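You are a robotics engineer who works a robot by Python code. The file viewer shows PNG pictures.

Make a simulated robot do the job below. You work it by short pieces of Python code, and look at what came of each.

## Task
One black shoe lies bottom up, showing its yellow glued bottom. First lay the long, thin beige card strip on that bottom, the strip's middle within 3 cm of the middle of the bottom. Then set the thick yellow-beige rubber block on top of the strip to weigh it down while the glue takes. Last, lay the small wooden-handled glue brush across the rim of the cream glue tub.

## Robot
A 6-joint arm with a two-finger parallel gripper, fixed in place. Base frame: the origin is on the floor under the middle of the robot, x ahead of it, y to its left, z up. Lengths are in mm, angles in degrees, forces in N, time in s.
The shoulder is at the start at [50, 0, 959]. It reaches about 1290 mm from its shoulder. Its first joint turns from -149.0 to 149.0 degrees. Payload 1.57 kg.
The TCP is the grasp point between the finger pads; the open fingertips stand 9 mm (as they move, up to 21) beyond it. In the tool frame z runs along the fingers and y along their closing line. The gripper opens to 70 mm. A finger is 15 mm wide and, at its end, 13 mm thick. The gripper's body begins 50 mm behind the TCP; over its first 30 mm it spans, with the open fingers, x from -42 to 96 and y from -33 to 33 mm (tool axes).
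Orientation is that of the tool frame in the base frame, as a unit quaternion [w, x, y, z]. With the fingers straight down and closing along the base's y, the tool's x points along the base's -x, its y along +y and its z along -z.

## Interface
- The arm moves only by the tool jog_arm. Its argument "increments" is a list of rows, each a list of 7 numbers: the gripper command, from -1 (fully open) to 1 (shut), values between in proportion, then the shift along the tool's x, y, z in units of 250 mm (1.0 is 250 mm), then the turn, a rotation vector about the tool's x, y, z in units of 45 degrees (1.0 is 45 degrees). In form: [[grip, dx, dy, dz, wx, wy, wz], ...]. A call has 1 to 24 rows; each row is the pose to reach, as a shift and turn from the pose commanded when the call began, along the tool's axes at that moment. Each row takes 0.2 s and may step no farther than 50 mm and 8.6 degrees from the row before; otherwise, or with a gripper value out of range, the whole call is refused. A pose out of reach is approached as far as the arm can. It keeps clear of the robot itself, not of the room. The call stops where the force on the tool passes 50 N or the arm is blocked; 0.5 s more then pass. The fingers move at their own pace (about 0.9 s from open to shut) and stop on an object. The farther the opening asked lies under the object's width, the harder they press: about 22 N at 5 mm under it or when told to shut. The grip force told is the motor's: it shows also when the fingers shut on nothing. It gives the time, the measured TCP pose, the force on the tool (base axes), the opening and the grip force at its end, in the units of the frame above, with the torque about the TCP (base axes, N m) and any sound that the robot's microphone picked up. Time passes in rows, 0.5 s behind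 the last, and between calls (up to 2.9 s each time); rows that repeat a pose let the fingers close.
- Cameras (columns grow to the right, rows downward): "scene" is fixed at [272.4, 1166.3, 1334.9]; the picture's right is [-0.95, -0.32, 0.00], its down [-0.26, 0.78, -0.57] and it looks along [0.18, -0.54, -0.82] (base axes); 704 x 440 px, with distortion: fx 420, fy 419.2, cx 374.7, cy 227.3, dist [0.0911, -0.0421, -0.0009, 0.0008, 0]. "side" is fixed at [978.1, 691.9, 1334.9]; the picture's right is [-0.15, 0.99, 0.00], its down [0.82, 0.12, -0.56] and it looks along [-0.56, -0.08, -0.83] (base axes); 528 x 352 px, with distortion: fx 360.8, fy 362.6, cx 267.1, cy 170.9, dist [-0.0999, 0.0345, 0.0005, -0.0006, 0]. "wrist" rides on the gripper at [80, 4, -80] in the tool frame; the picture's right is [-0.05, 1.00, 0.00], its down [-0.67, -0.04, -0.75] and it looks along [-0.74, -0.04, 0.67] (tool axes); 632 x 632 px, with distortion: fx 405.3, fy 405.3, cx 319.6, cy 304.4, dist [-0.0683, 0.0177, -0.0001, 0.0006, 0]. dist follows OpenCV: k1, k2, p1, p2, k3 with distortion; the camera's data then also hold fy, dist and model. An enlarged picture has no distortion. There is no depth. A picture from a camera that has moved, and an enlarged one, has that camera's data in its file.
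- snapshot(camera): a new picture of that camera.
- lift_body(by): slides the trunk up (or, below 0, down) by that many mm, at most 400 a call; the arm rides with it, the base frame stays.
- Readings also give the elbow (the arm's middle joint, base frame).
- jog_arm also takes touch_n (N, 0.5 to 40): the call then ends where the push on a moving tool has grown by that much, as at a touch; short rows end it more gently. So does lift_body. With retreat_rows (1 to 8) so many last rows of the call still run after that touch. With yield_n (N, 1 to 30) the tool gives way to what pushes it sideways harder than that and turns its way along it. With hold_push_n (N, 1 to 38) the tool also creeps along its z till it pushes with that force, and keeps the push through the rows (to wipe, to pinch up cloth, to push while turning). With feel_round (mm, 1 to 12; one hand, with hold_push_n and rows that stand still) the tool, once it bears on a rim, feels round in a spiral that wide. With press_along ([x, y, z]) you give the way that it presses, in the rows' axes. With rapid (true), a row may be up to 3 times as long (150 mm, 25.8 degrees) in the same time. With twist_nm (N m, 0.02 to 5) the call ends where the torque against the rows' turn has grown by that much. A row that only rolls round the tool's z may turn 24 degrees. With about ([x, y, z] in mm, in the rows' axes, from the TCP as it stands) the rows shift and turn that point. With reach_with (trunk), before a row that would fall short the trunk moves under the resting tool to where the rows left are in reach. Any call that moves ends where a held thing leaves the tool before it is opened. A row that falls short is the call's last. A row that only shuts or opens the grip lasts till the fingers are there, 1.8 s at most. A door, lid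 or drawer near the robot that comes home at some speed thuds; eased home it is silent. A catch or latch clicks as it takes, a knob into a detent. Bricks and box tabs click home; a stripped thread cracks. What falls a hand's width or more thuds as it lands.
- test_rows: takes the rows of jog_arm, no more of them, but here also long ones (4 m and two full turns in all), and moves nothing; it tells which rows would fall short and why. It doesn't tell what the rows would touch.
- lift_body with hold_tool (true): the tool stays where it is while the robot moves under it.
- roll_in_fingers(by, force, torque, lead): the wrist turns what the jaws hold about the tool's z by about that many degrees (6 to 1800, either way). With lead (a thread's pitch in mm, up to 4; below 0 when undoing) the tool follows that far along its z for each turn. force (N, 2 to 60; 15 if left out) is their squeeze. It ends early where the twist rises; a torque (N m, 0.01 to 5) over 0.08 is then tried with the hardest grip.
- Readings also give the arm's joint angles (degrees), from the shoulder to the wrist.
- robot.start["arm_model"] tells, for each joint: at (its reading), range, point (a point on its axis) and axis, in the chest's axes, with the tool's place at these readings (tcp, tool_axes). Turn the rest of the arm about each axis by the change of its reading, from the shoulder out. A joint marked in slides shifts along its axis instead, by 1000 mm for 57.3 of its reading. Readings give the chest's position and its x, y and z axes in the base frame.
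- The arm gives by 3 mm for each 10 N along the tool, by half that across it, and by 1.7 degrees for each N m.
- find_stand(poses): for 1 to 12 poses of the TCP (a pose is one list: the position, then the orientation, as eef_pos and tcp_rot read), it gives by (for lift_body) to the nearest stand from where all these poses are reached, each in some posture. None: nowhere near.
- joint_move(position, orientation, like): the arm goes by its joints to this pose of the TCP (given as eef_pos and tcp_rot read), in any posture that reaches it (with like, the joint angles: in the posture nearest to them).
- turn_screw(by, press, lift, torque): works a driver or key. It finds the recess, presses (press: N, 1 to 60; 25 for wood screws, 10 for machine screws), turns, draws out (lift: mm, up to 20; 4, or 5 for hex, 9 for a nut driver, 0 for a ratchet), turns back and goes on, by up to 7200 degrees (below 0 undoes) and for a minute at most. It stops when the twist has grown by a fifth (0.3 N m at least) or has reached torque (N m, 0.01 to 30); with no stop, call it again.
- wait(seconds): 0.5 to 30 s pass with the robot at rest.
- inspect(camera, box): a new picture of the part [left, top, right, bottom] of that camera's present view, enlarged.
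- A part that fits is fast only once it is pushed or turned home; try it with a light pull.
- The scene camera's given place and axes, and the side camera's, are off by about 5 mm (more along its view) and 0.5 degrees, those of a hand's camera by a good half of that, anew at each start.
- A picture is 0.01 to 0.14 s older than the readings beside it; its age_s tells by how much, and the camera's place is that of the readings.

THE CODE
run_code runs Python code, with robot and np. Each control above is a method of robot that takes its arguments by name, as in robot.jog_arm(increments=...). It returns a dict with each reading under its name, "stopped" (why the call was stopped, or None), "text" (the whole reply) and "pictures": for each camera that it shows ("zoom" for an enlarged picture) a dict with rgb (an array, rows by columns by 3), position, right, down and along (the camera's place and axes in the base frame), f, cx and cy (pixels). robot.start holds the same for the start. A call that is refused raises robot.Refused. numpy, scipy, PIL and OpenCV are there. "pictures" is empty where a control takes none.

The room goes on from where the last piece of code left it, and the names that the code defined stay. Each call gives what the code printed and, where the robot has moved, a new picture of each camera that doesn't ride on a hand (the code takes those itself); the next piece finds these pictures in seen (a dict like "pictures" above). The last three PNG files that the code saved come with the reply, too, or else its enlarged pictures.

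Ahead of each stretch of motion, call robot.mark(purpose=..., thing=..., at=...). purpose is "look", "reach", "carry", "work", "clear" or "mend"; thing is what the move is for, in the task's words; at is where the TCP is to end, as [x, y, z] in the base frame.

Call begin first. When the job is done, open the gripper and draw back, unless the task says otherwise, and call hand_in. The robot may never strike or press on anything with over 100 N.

Request:
begin()

```text
The code runs in /workdir/runs/start0.
clock: 0.0
eef_pos: [477.9, 431.4, 771.5]
tcp_rot: [0.0, 0.0, 1.0, 0.0]
contact_force: [-0.1, 0.7, -0.8]
wrist_torque: [0.03, 0.01, -0.01]
opening: 69.8
gripper_force: 0.0
joint angles: [-45.3, 0.0, 3.7, 3.7, 0.0, -89.9, 45.2]
elbow: [406.4, 359.5, 960.3]
trunk travel left (down, up): [-454.0, 516.0]
chest position: [-0.0, -0.3, 958.8]
chest axes: [[1.0, 0.0004, 0.0], [-0.0004, 1.0, -0.0001], [0.0, 0.0001, 1.0]]
at 0 s; pictures: scene, side
```

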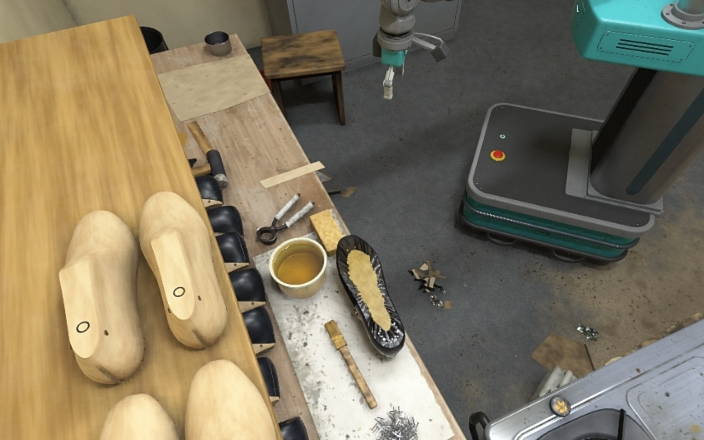

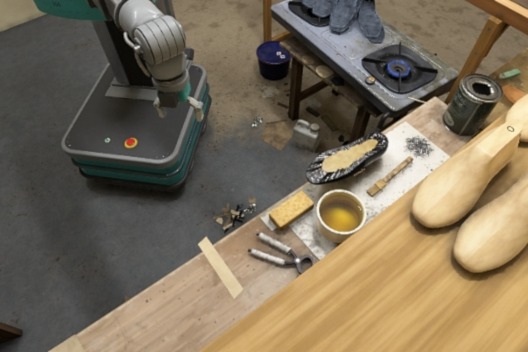

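```python
import json
from PIL import Image
st=robot.start
print({k:(v if k not in('pictures',) else list(v.keys())) for k,v in st.items()})
for c,p in st['pictures'].items():
    print(c,{k:v for k,v in p.items() if k!='rgb'})
z1=robot.inspect(camera='scene',box=[230,130,430,300])
z2=robot.inspect(camera='scene',box=[280,220,450,430])
z3=robot.inspect(camera='side',box=[250,110,450,280])
print(z1['text'])
print({k:v for k,v in z1['pictures']['zoom'].items() if k!='rgb'}, z1['pictures']['zoom']['rgb'].shape)
```

```text
{'stopped': None, 'text': 'clock: 0.0\neef_pos: [477.9, 431.4, 771.5]\ntcp_rot: [0.0, 0.0, 1.0, 0.0]\ncontact_force: [-0.1, 0.7, -0.8]\nwrist_torque: [0.03, 0.01, -0.01]\nopening: 69.8\ngripper_force: 0.0\njoint angles: [-45.3, 0.0, 3.7, 3.7, 0.0, -89.9, 45.2]\nelbow: [406.4, 359.5, 960.3]\ntrunk travel left (down, up): [-454.0, 516.0]\nchest position: [-0.0, -0.3, 958.8]\nchest axes: [[1.0, 0.0004, 0.0], [-0.0004, 1.0, -0.0001], [0.0, 0.0001, 1.0]]', 'clock': 0.0, 'eef_pos': [477.9, 431.4, 771.5], 'tcp_rot': [0.0, 0.0, 1.0, 0.0], 'contact_force': [-0.1, 0.7, -0.8], 'wrist_torque': [0.03, 0.01, -0.01], 'opening': 69.8, 'gripper_force': 0.0, 'joint angles': [-45.3, 0.0, 3.7, 3.7, 0.0, -89.9, 45.2], 'elbow': [406.4, 359.5, 960.3], 'trunk travel left (down, up)': [-454.0, 516.0], 'chest position': [-0.0, -0.3, 958.8], 'chest axes': [[1.0, 0.0004, 0.0], [-0.0004, 1.0, -0.0001], [0.0, 0.0001, 1.0]], 'pictures': ['scene', 'wrist', 'side'], 'arm_model': {'at': [-45.25, 0.0, 3.66, 3.66, -0.01, -89.94, 45.23], 'range': [[-147.0, 147.0], [0.0, 0.0], [0.0, 18.0], [0.0, 18.0], [-164.0, 164.0], [-115.0, 115.0], [-172.0, 172.0]], 'point': [[50.0, 0.0, -109.8], [50.0, -0.1, 0.2], [348.3, 300.9, 0.2], [407.3, 360.5, 0.2], [407.3, 360.5, 0.2], [477.7, 431.5, 0.2], [477.8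, 431.5, -64.8]], 'axis': [[0.0, 0.0001, -1.0], [0.0, 0.0, 0.0], [0.704, 0.7102, 0.0001], [0.704, 0.7102, 0.0001], [0.704, 0.7102, 0.0001], [0.7102, -0.704, 0.0002], [0.0009, 0.0007, -1.0]], 'slides': [False, False, True, True, False, False, False], 'tcp': [477.9, 431.6, -185.9], 'tool_axes': [[-1.0, -0.0004, -0.0009], [-0.0004, 1.0, 0.0007], [0.0009, 0.0007, -1.0]]}}
scene {'position': array([ 272.4, 1166.3, 1334.9]), 'right': array([-0.9474, -0.3201,  0.    ]), 'down': array([-0.2631,  0.7786, -0.5697]), 'along': array([ 0.1824, -0.5397, -0.8218]), 'f': 420.0, 'cx': 374.7, 'cy': 227.3, 'fy': 419.2, 'dist': array([ 0.0911, -0.0421, -0.0009,  0.0008,  0.    ]), 'model': 'radial', 'age_s': 0.074}
wrist {'position': array([398.5, 437.7, 852.6]), 'right': array([ 5.070e-02,  9.987e-01, -1.000e-04]), 'down': array([ 0.665 , -0.0337,  0.746 ]), 'along': array([ 0.7451, -0.0379, -0.6659]), 'f': 405.3, 'cx': 319.6, 'cy': 304.4, 'fy': 405.3, 'dist': array([-0.0683,  0.0177, -0.0001,  0.0006,  0.    ]), 'model': 'radial', 'age_s': 0.028}
side {'position': array([ 978.1,  691.9, 1334.9]), 'right': array([-0.147 ,  0.9891,  0.    ]), 'down': array([ 0.8164,  0.1213, -0.5646]), 'along': array([-0.5585, -0.083 , -0.8253]), 'f': 360.8, 'cx': 267.1, 'cy': 170.9, 'fy': 362.6, 'dist': array([-0.0999,  0.0345,  0.0005, -0.0006,  0.    ]), 'model': 'radial', 'age_s': 0.075}
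2.61 times; it has an f, cx and cy of its own
{'position': array([ 272.4, 1166.3, 1334.9]), 'right': array([-0.9474, -0.3201,  0.    ]), 'down': array([-0.2631,  0.7786, -0.5697]), 'along': array([ 0.1824, -0.5397, -0.8218]), 'f': 1094.2, 'cx': 466.8, 'cy': 252.2, 'age_s': 0.074} (442, 704, 3)
at 0 s; pictures: 002_zoom.png, 003_zoom.png, 004_zoom.png
```

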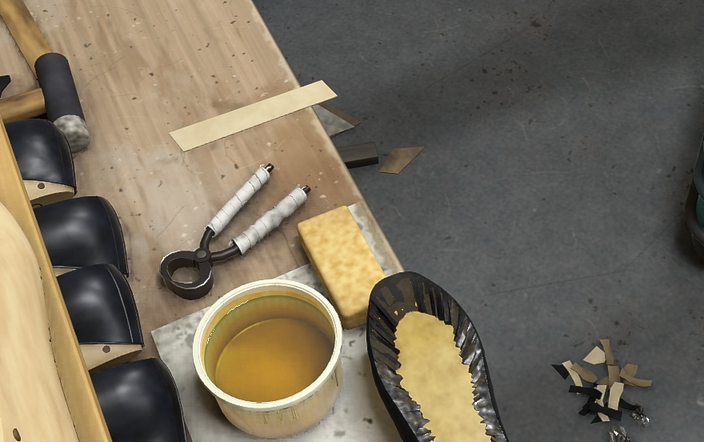

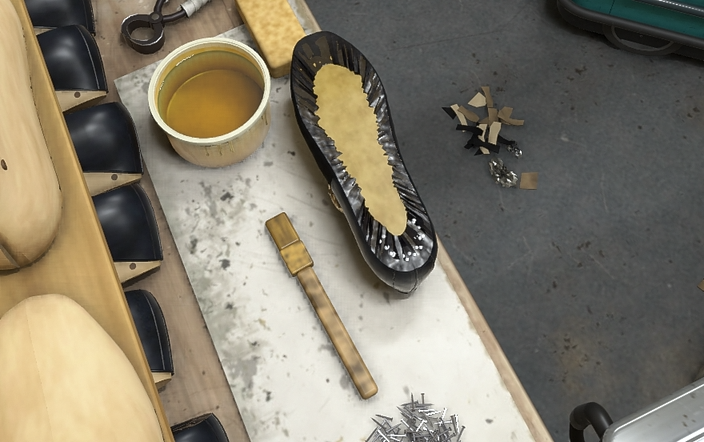

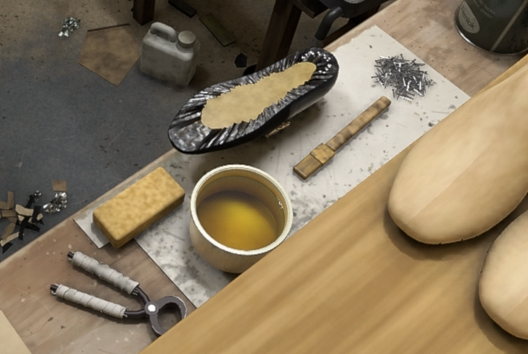

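```python
import cv2, os
print(os.getcwd())
def save(p,name,scale=1):
    im=Image.fromarray(p['rgb'])
    if scale!=1: im=im.resize((int(im.width*scale),int(im.height*scale)),Image.LANCZOS)
    im.save(name)
w0=robot.snapshot(camera='wrist')['pictures']['wrist']
save(w0,'w0.png',1.5)
sA=robot.inspect(camera='scene',box=[240,140,350,210])['pictures']['zoom']
dA=robot.inspect(camera='side',box=[170,228,280,302])['pictures']['zoom']
save(sA,'sA.png',1.5);save(dA,'dA.png',2)
```

```text
/workdir/runs/start0
at 0 s; pictures: w0.png, sA.png, dA.png
```

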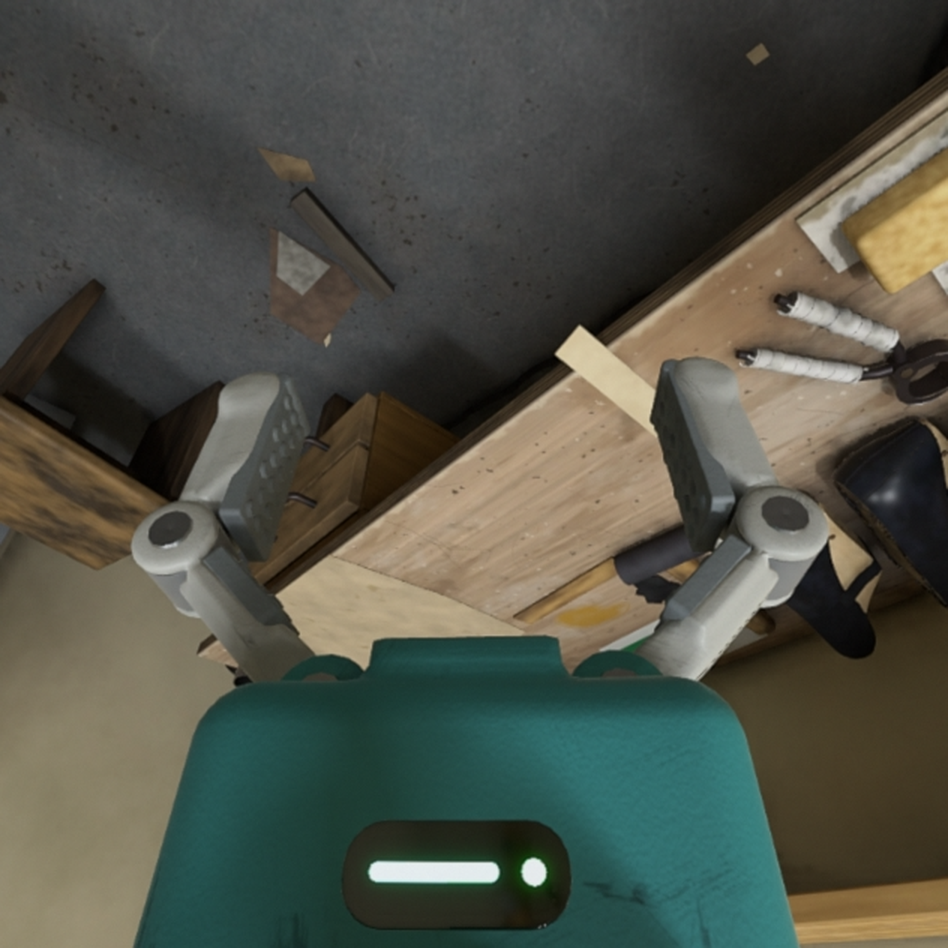

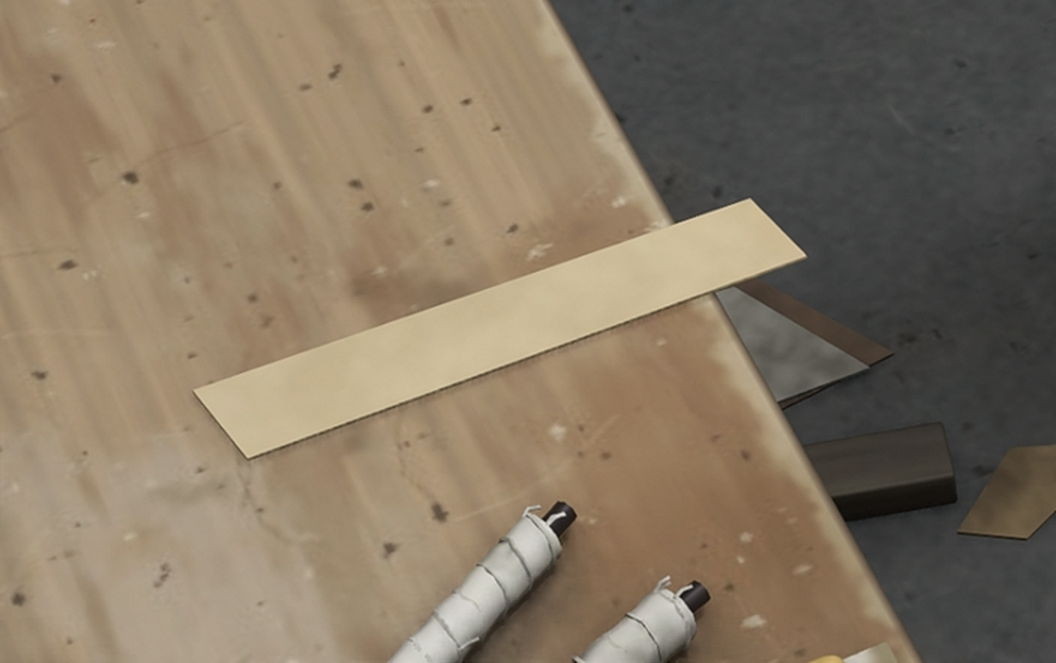

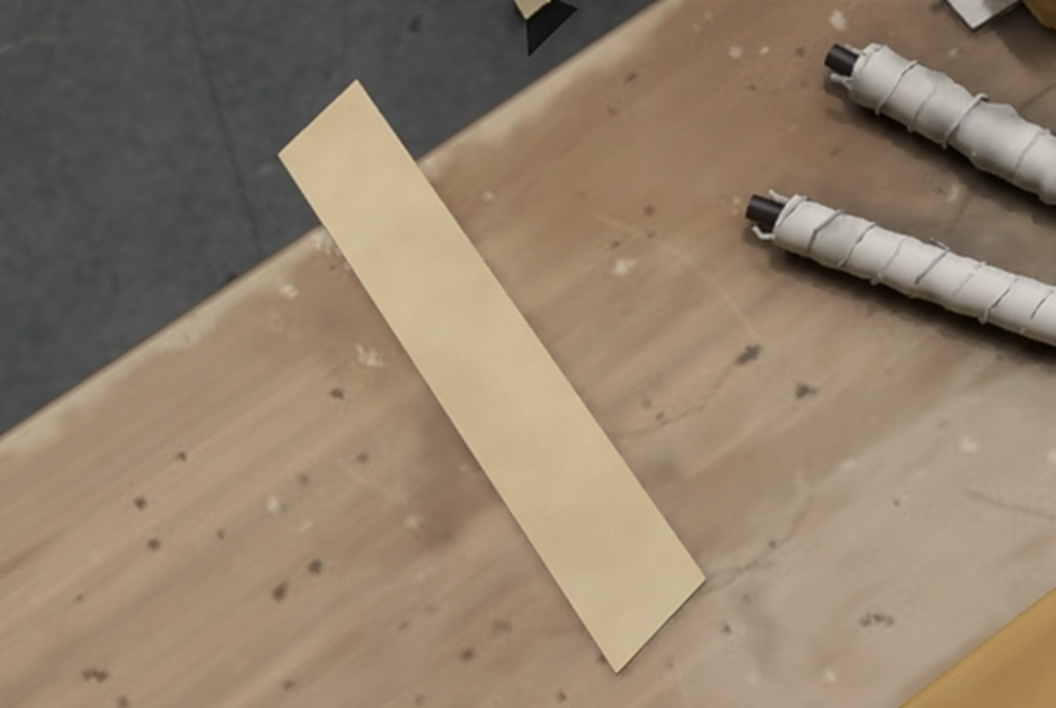

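```python
np.set_printoptions(precision=1,suppress=True)
def ray(p,uv,scale=1):
    u,v=(uv[0]+.5)/scale-.5,(uv[1]+.5)/scale-.5
    fy=p.get('fy',p['f'])
    if 'dist' in p and p['dist'] is not None:
        K=np.array([[p['f'],0,p['cx']],[0,fy,p['cy']],[0,0,1]])
        x,y=cv2.undistortPoints(np.array([[[u,v]]],float),K,np.array(p['dist'],float))[0,0]
    else:
        x,y=(u-p['cx'])/p['f'],(v-p['cy'])/fy
    d=x*np.array(p['right'])+y*np.array(p['down'])+np.array(p['along'])
    return np.array(p['position'],float),d/np.linalg.norm(d)
def tri(*rays):
    A=np.zeros((3,3));b=np.zeros(3)
    for o,d in rays:
        M=np.eye(3)-np.outer(d,d);A+=M;b+=M@o
    X=np.linalg.solve(A,b)
    return X,np.array([np.linalg.norm(np.cross(X-o,d)) for o,d in rays])
def onz(r,z):
    o,d=r; return o+d*(z-o[2])/d[2]
def proj(p,X,scale=1):
    X=np.atleast_2d(X)-np.array(p['position'])
    c=np.stack([X@np.array(p['right']),X@np.array(p['down']),X@np.array(p['along'])],1)
    K=np.array([[p['f'],0,p['cx']],[0,p.get('fy',p['f']),p['cy']],[0,0,1]])
    d=np.array(p.get('dist',np.zeros(5)),float)
    uv=cv2.projectPoints(c,np.zeros(3),np.zeros(3),K,d)[0][:,0]
    return (uv+.5)*scale-.5
sc=[(751,198),(806,256),(248,457),(193,391)]
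dc=[(278,154),(357,79),(706,578),(617,672)]
wc=[(555,353),(580,325)]
C=[]
for i in range(4):
    X,e=tri(ray(sA,sc[i],1.5),ray(dA,dc[i],2));print(X,e);C.append(X)
    if i<2:
        print(' w/ wrist',*tri(ray(sA,sc[i],1.5),ray(dA,dc[i],2),ray(w0,wc[i],1.5)), 'sw',*tri(ray(sA,sc[i],1.5),ray(w0,wc[i],1.5)),'dw',*tri(ray(dA,dc[i],2),ray(w0,wc[i],1.5)))
C=np.array(C)
print([np.linalg.norm(C[i]-C[(i+1)%4]) for i in range(4)])
sB=robot.inspect(camera='scene',box=[320,228,420,365])['pictures']['zoom']
dB=robot.inspect(camera='side',box=[295,125,400,195])['pictures']['zoom']
save(sB,'sB.png',2);save(dB,'dB.png',2)
```

```text
[662.  475.1 518.5] [0.2 0.2]
 w/ wrist [662.7 476.1 521. ] [1.8 0.4 1.6] sw [662.1 476.4 521.8] [1.7 1.7] dw [663.6 476.1 522.4] [0.2 0.2]
[638.8 490.4 518.7] [0. 0.]
 w/ wrist [639.7 491.5 521.4] [1.9 0.4 1.7] sw [639.2 491.9 521.9] [1.8 1.8] dw [640.6 491.5 523. ] [0. 0.]
[752.2 604.5 518.1] [0.1 0.1]
[777.  587.9 517.8] [0.4 0.4]
[np.float64(27.750784705982575), np.float64(160.80836641142693), np.float64(29.8127342811493), np.float64(161.08544288551954)]
at 0 s; pictures: sB.png, dB.png
```

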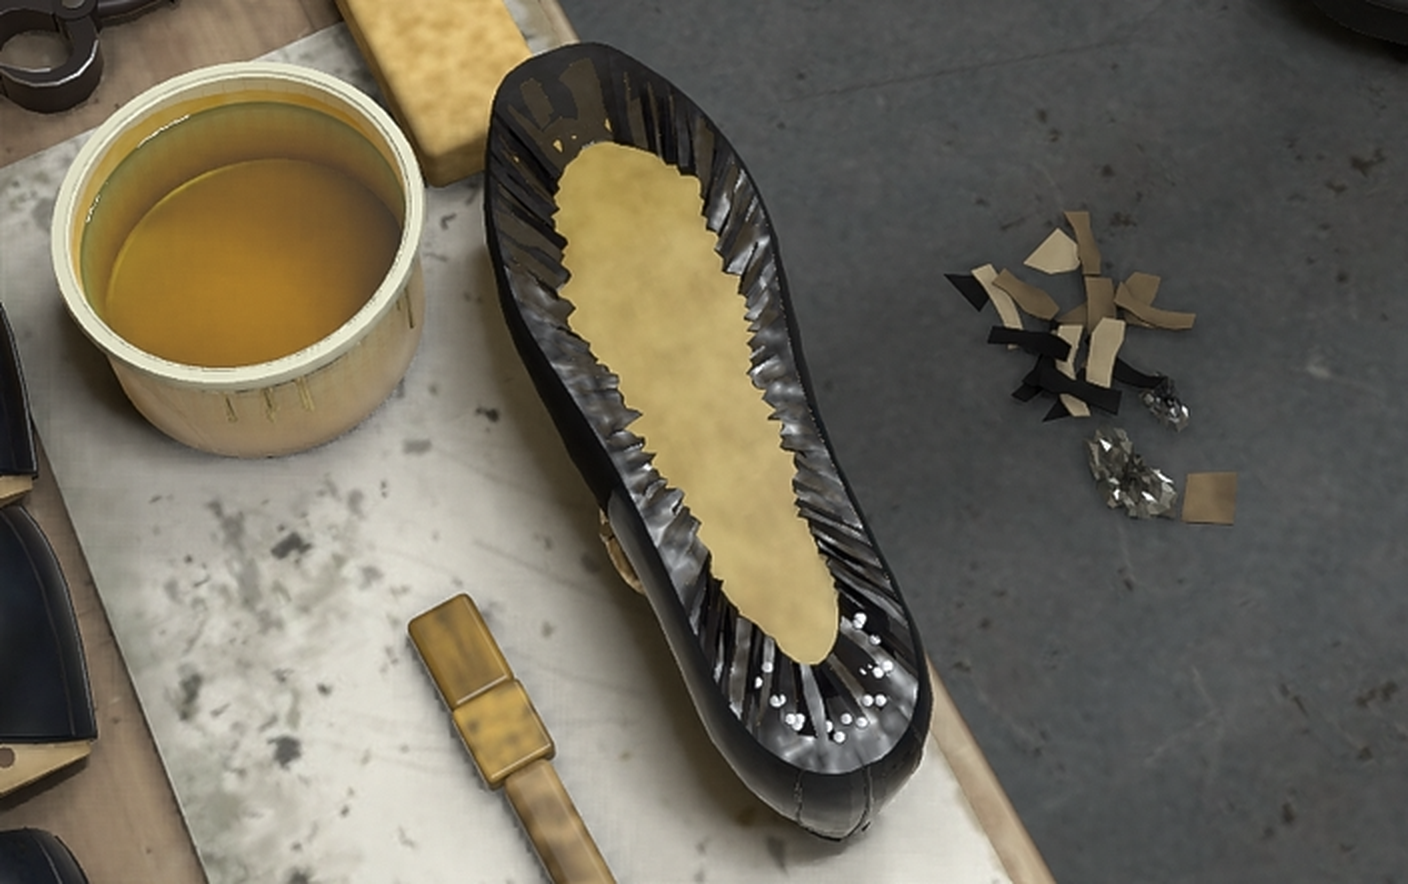

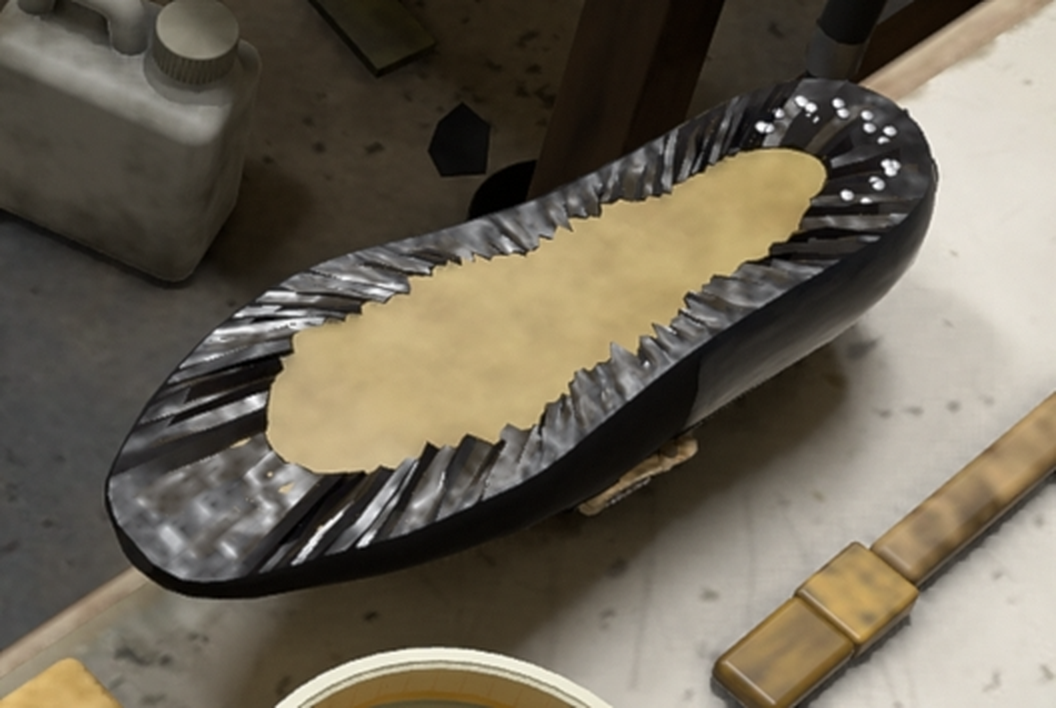

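```python
from scipy import ndimage as ndi
from scipy.optimize import least_squares
from scipy.spatial import cKDTree
def yellowmask(p,seed):
    hsv=cv2.cvtColor(p['rgb'],cv2.COLOR_RGB2HSV).astype(int)
    m=(hsv[...,1]>70)&(hsv[...,2]>125)&(hsv[...,0]>12)&(hsv[...,0]<32)
    m=ndi.binary_opening(m)
    l,n=ndi.label(m); m=ndi.binary_fill_holes(l==l[seed[1],seed[0]])
    c=max(cv2.findContours(m.astype(np.uint8),cv2.RETR_EXTERNAL,cv2.CHAIN_APPROX_NONE)[0],key=len)[:,0]
    return m,c
ms,cs=yellowmask(sB,(340,180)); md,cd=yellowmask(dB,(250,170))
Rs=np.array([ray(sB,u)[1] for u in cs]);Rd=np.array([ray(dB,u)[1] for u in cd])
os_,od=sB['position'],dB['position']
def onsurf(o,R,par,c0,ax):
    z=np.full(len(R),par[0])
    for _ in range(10):
        P=o+R*((z-o[2])/R[:,2])[:,None]
        s=(P[:,:2]-c0)@ax; t=(P[:,:2]-c0)@np.array([-ax[1],ax[0]])
        z=par[0]+par[1]*s/100+par[2]*t/100+par[3]*(s/100)**2+par[4]*(s/100)**3
    return P
print(tri(ray(sB,(812,664),2),ray(dB,(825,168),2)), tri(ray(sB,(600,142),2),ray(dB,(280,457),2)))
a=tri(ray(sB,(812,664),2),ray(dB,(825,168),2))[0];b=tri(ray(sB,(600,142),2),ray(dB,(280,457),2))[0]
c0=(a+b)[:2]/2;ax=(a-b)[:2];ax/=np.linalg.norm(ax)
def res(par):
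    A=onsurf(os_,Rs,par,c0,ax);B=onsurf(od,Rd,par,c0,ax)
    return np.r_[cKDTree(A[:,:2]).query(B[:,:2])[0],cKDTree(B[:,:2]).query(A[:,:2])[0]]
r=least_squares(res,[(a[2]+b[2])/2,0,0,0,0],diff_step=None,x_scale=1,loss='soft_l1')
print(np.round(r.x,2),np.mean(r.fun))
A=onsurf(os_,Rs,r.x,c0,ax)
M=cv2.moments(A[:,:2].astype(np.float32));print('centroid',M['m10']/M['m00'],M['m01']/M['m00'],'mid',c0,'axis',np.degrees(np.arctan2(ax[1],ax[0])))
def ortho(p,z,x0,x1,y0,y1,s=2):
    xs=np.arange(x0,x1,1/s);ys=np.arange(y1,y0,-1/s)
    X,Y=np.meshgrid(xs,ys)
    uv=proj(p,np.stack([X.ravel(),Y.ravel(),np.full(X.size,z)],1)).astype(np.float32)
    im=cv2.remap(p['rgb'],uv[:,0].reshape(X.shape),uv[:,1].reshape(X.shape),cv2.INTER_CUBIC)
    return im
def grid(im,x0,x1,y0,y1,s,step=50):
    im=im.copy()
    for x in range(int(np.ceil(x0/step))*step,int(x1),step):
        cv2.line(im,(int((x-x0)*s),0),(int((x-x0)*s),im.shape[0]),(0,255,255),1);cv2.putText(im,str(x),(int((x-x0)*s)+2,12),0,.4,(255,255,0),1)
    for y in range(int(np.ceil(y0/step))*step,int(y1),step):
        cv2.line(im,(0,int((y1-y)*s)),(im.shape[1],int((y1-y)*s)),(0,255,255),1);cv2.putText(im,str(y),(2,int((y1-y)*s)-2),0,.4,(255,255,0),1)
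    return im
bx=(300,640,620,940)
zz=r.x[0]
Image.fromarray(np.hstack([grid(ortho(p,zz,*bx,2.2),*bx,2.2) for p in (sB,dB)])).save('o1.png')
bx=(200,1000,300,1100)
Image.fromarray(np.hstack([grid(ortho(st['pictures'][c],518,*bx,1),*bx,1,100) for c in ('scene','side')])).save('o2.png')
```

```text
(array([342.3, 892.7, 598.5]), array([0.6, 0.6])) (array([458.2, 753.6, 601.8]), array([2., 2.]))
[603.4  -5.3  -0.9  -2.1   3.6] 0.40250607598770105
centroid 405.9841596686843 817.2941811537878 mid [400.3 823.2] axis 129.80147536214776
at 0 s; pictures: o1.png, o2.png
```

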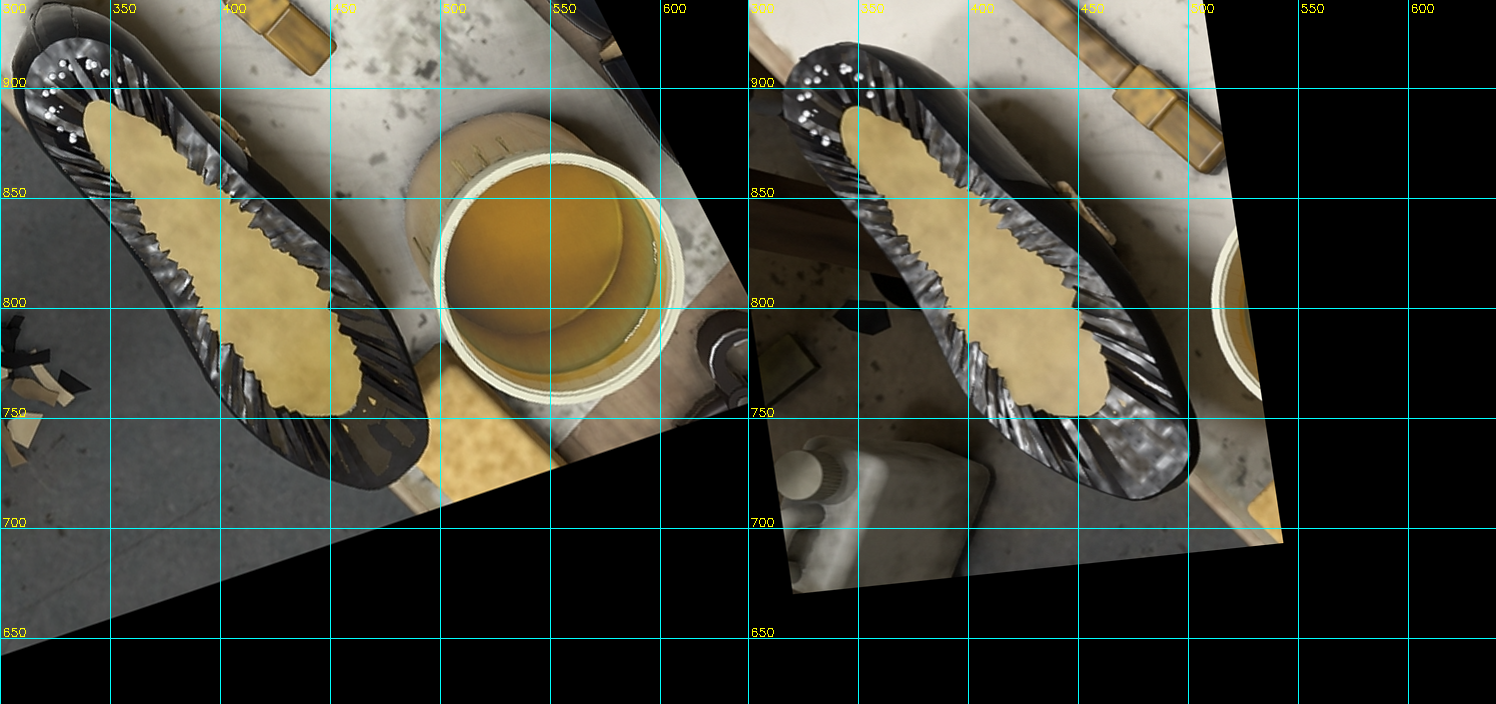

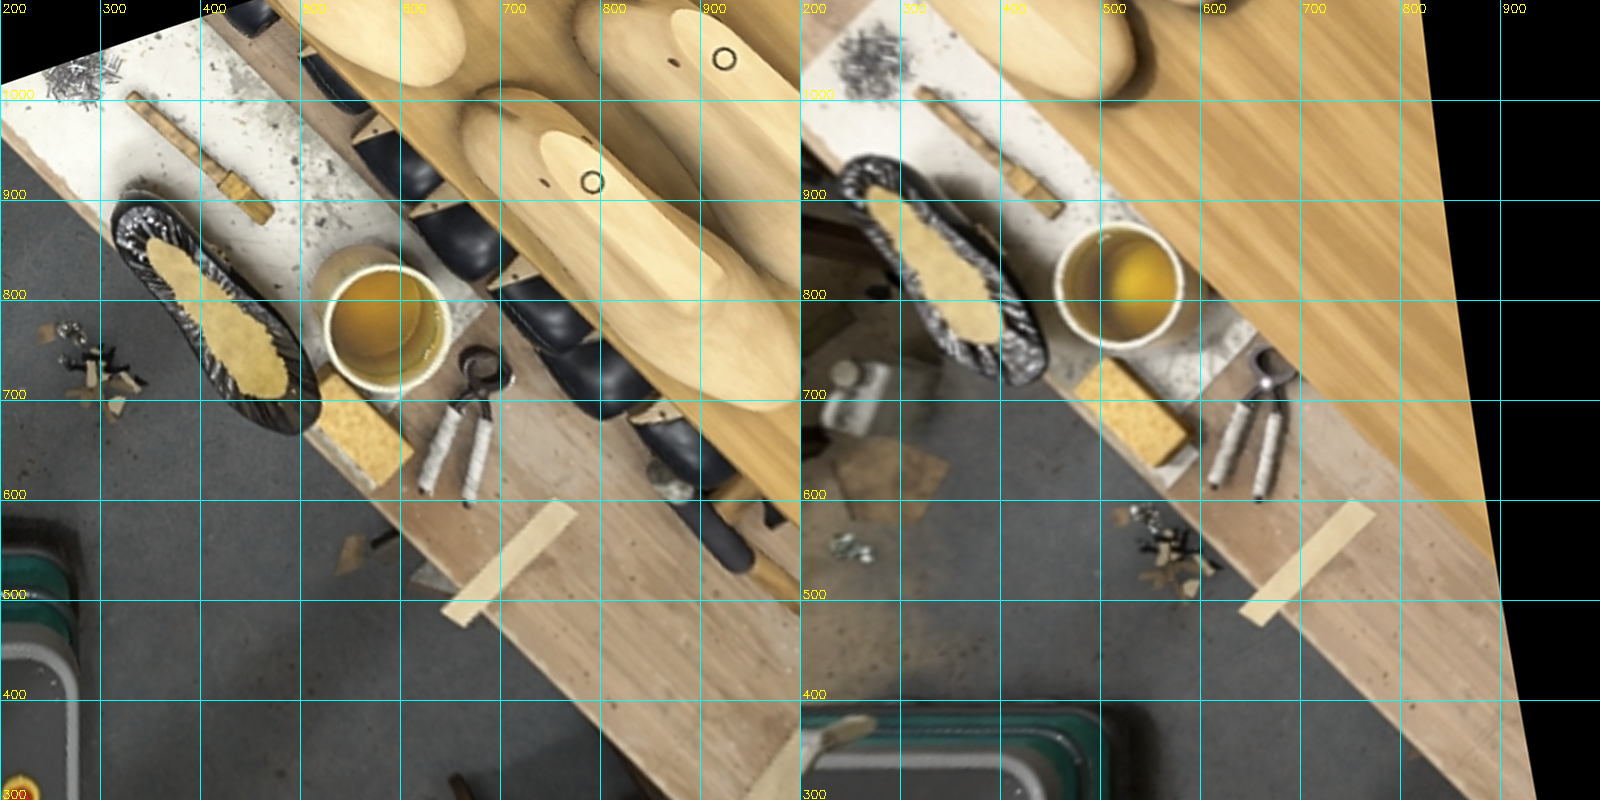

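```python
S0=st['pictures']['scene'];D0=st['pictures']['side']
save(S0,'S0.png',2);save(D0,'D0.png',2.5)
sG=robot.inspect(camera='scene',box=[340,0,480,110])['pictures']['zoom']
dG=robot.inspect(camera='side',box=[80,0,260,130])['pictures']['zoom']
a=Image.fromarray(sG['rgb']);b=Image.fromarray(dG['rgb']).resize((663,442))
Image.fromarray(np.hstack([np.array(a),np.array(b)])).save('G.png')
```

```text
at 0 s; pictures: S0.png, D0.png, G.png
```

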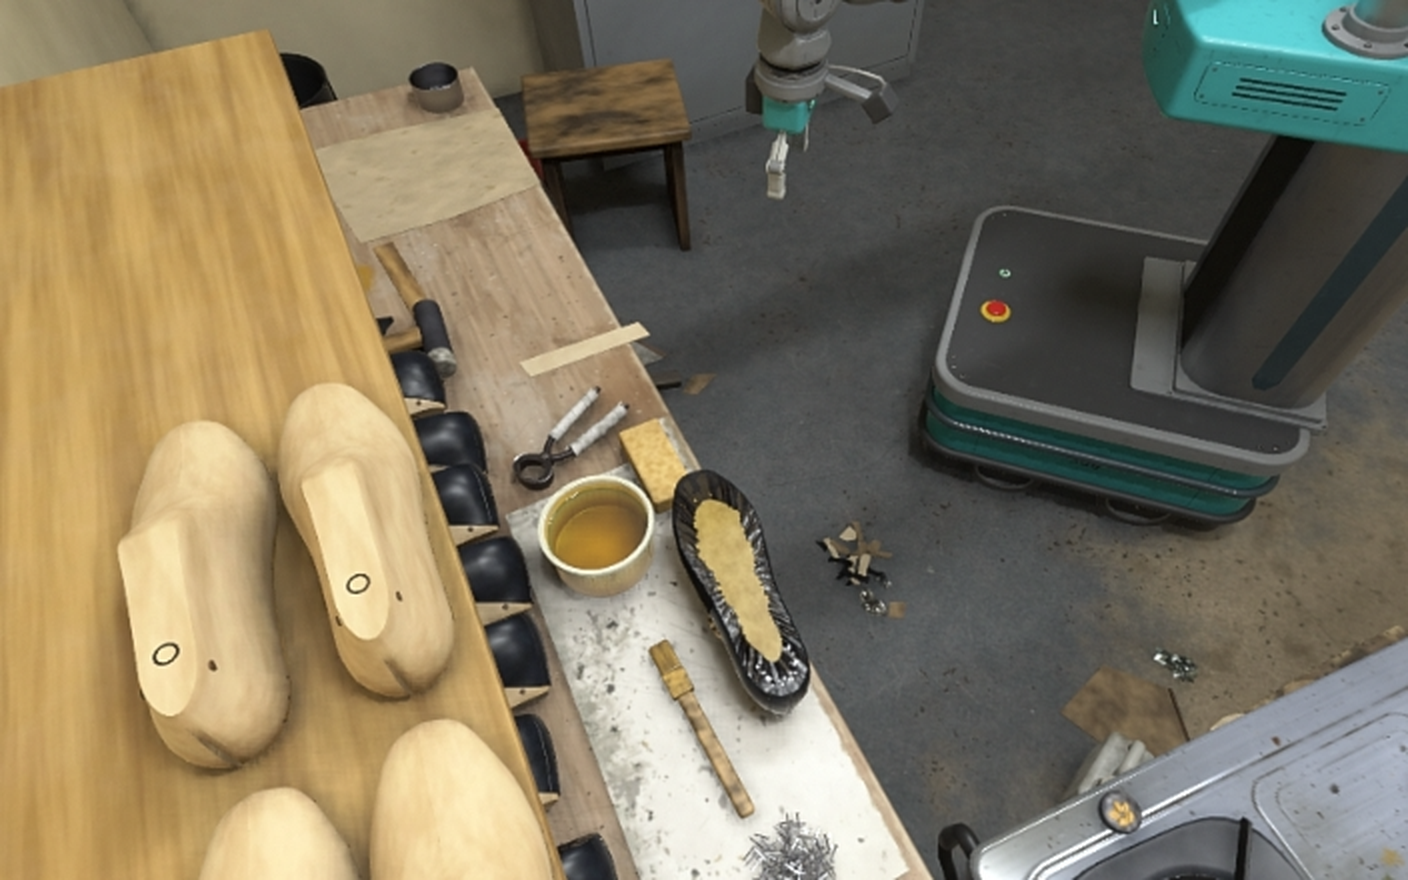

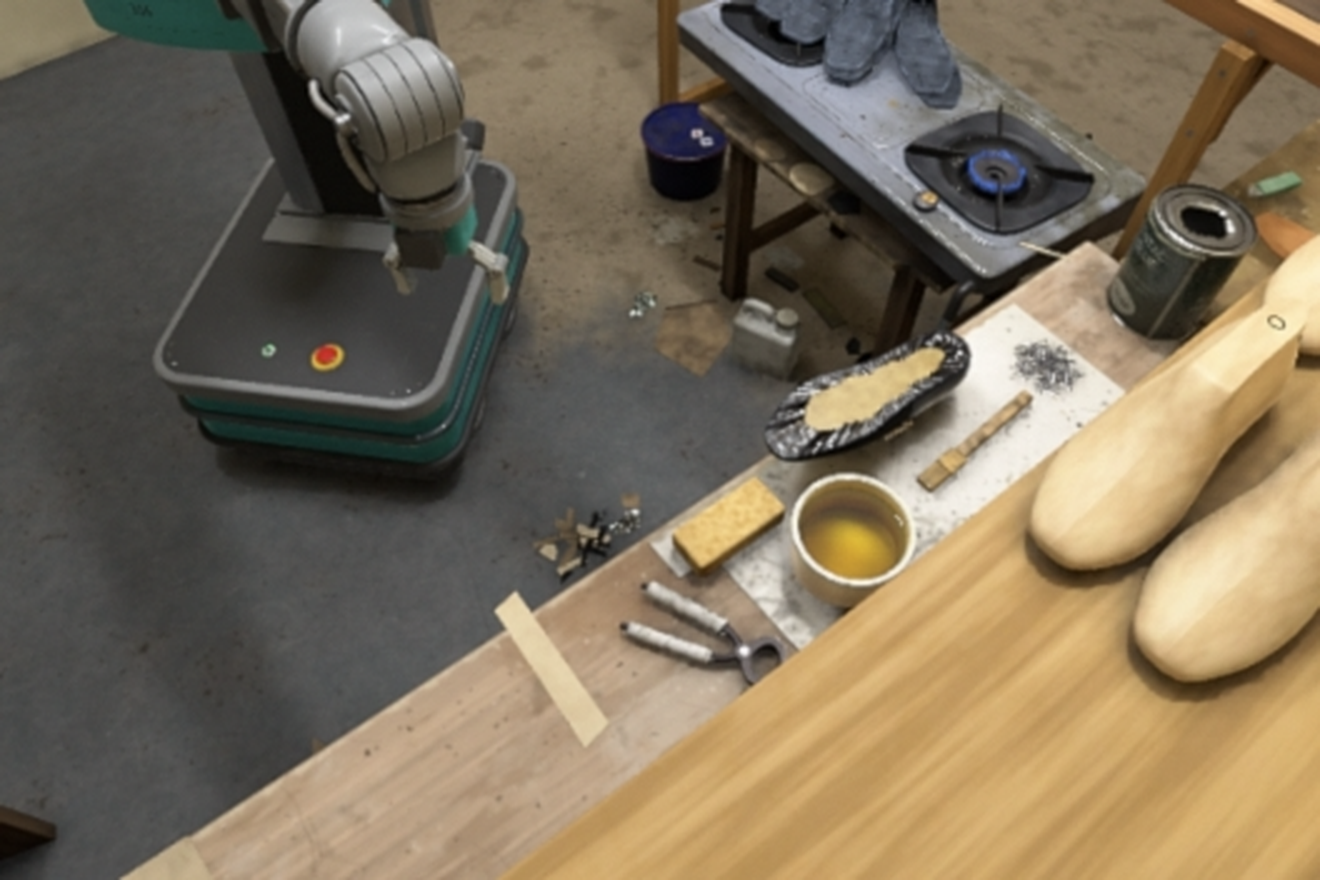

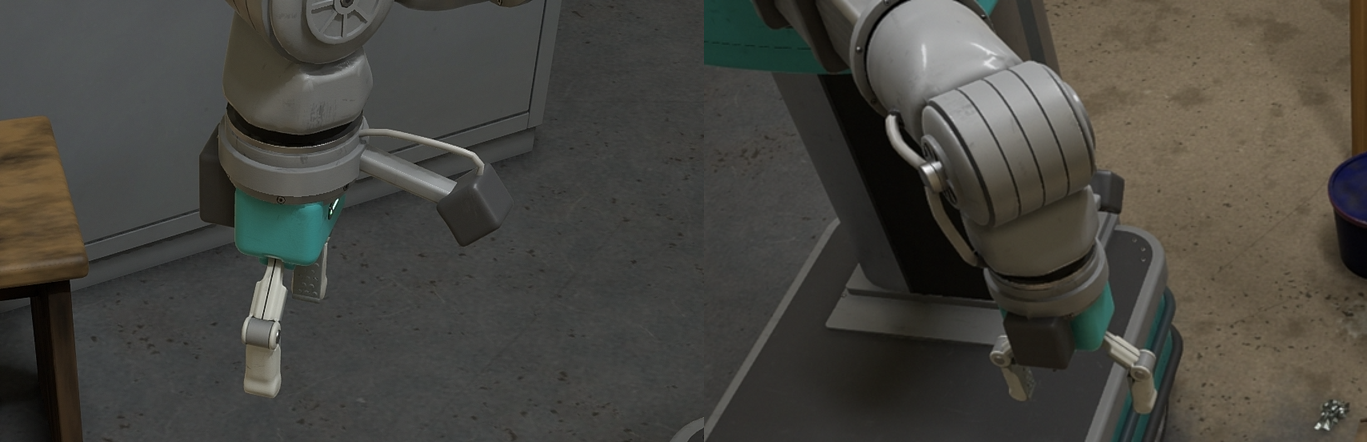

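```python
def uv(P): P=np.asarray(P); return np.stack([(P[...,0]+P[...,1])/2**.5,(P[...,1]-P[...,0])/2**.5,P[...,2]],-1)
def planeof(p,a,b,s):
    o,d1=ray(p,a,s);_,d2=ray(p,b,s);n=np.cross(d1,d2);return o,n/np.linalg.norm(n)
o,n=planeof(D0,(502,878),(1030,470),2.5)
for q in [(268,31),(385,375),(545,870)]:
    oo,d=ray(S0,q,2);X=oo+d*((o-oo)@n)/(d@n);print('shelf',X,uv(X))
o,n=planeof(D0,(195,833),(650,537),2.5)
for q in [(541,184),(660,397),(930,875)]:
    oo,d=ray(S0,q,2);X=oo+d*((o-oo)@n)/(d@n);print('bench',X,uv(X))
print(uv(C))
sK=robot.inspect(camera='scene',box=[262,195,372,265])['pictures']['zoom']
dK=robot.inspect(camera='side',box=[250,180,338,238])['pictures']['zoom']
save(sK,'sK.png',1.5);save(dK,'dK.png',2)
```

```text
shelf [1046.7  478.4  830.3] [1078.4 -401.9  830.3]
shelf [659.8 865.4 849. ] [1078.5  145.4  849. ]
shelf [ 394.9 1128.9  856.9] [1077.5  519.   856.9]
bench [909.9 259.7 516.7] [ 827.  -459.7  516.7]
bench [588.8 580.  514.8] [826.5  -6.2 514.8]
bench [161.3 994.  491.9] [816.9 588.9 491.9]
[[ 804.  -132.1  518.5]
 [ 798.5 -104.9  518.7]
 [ 959.3 -104.5  518.1]
 [ 965.1 -133.7  517.8]]
at 0 s; pictures: sK.png, dK.png
```

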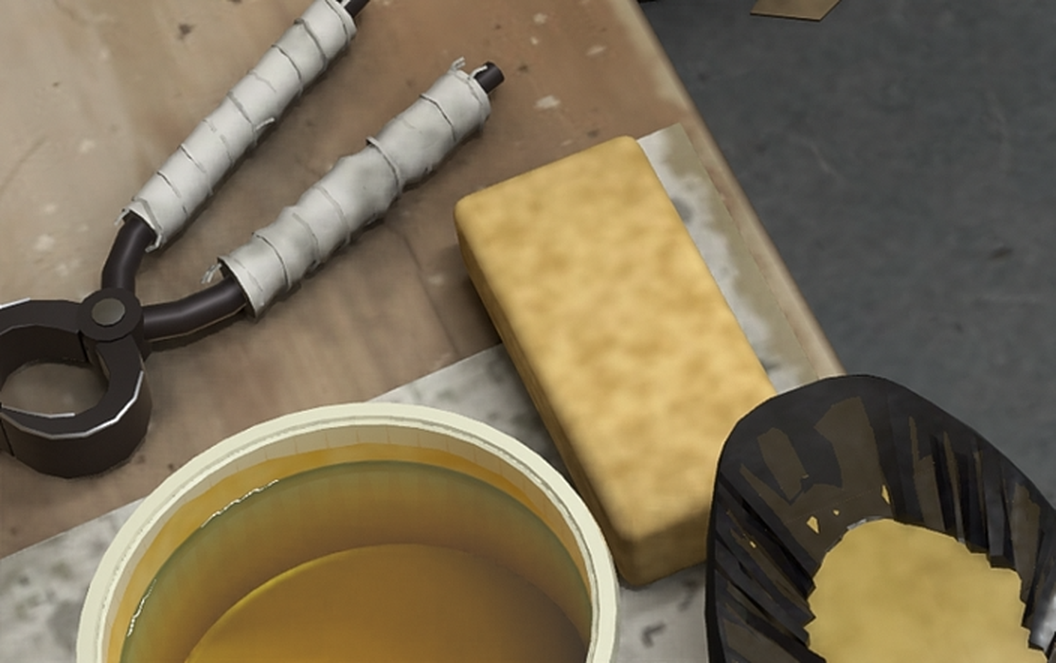

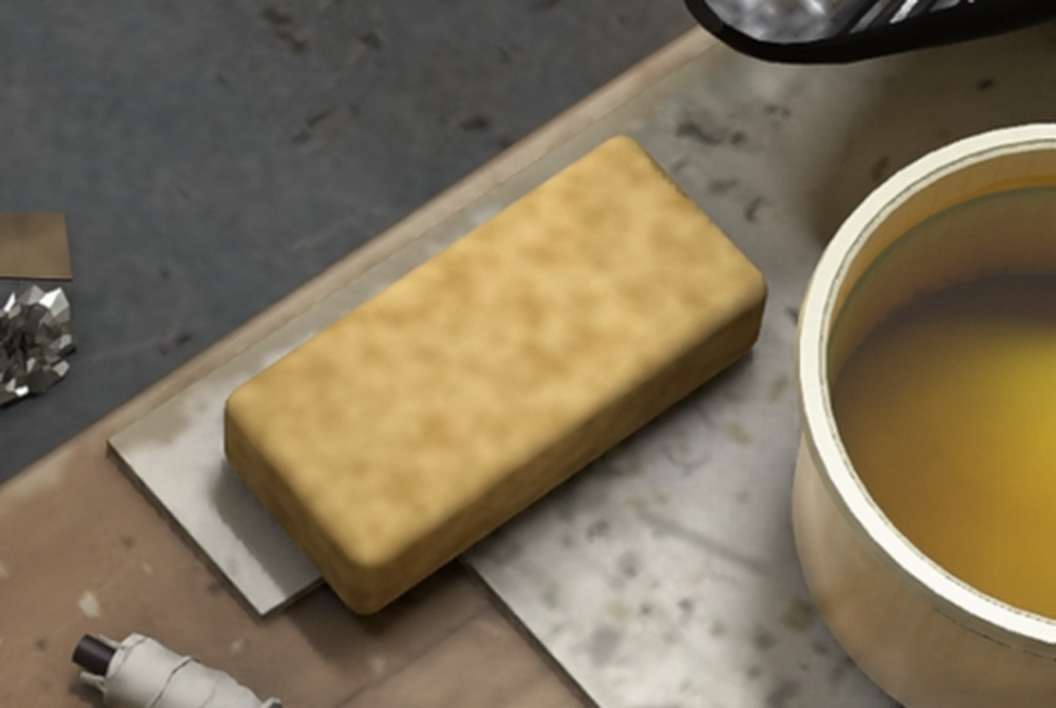

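```python
sR=robot.inspect(camera='scene',box=[310,312,395,415])['pictures']['zoom']
dR=robot.inspect(camera='side',box=[346,147,434,205])['pictures']['zoom']
sT=robot.inspect(camera='scene',box=[245,230,355,303])['pictures']['zoom']
dT=robot.inspect(camera='side',box=[295,184,388,246])['pictures']['zoom']
save(sR,'sR.png',2);save(dR,'dR.png',2)
Image.fromarray(np.hstack([sT['rgb'],np.pad(dT['rgb'],((0,sT['rgb'].shape[0]-dT['rgb'].shape[0]),(0,0),(0,0)))])).save('T.png')
```

```text
at 0 s; pictures: sR.png, dR.png, T.png
```

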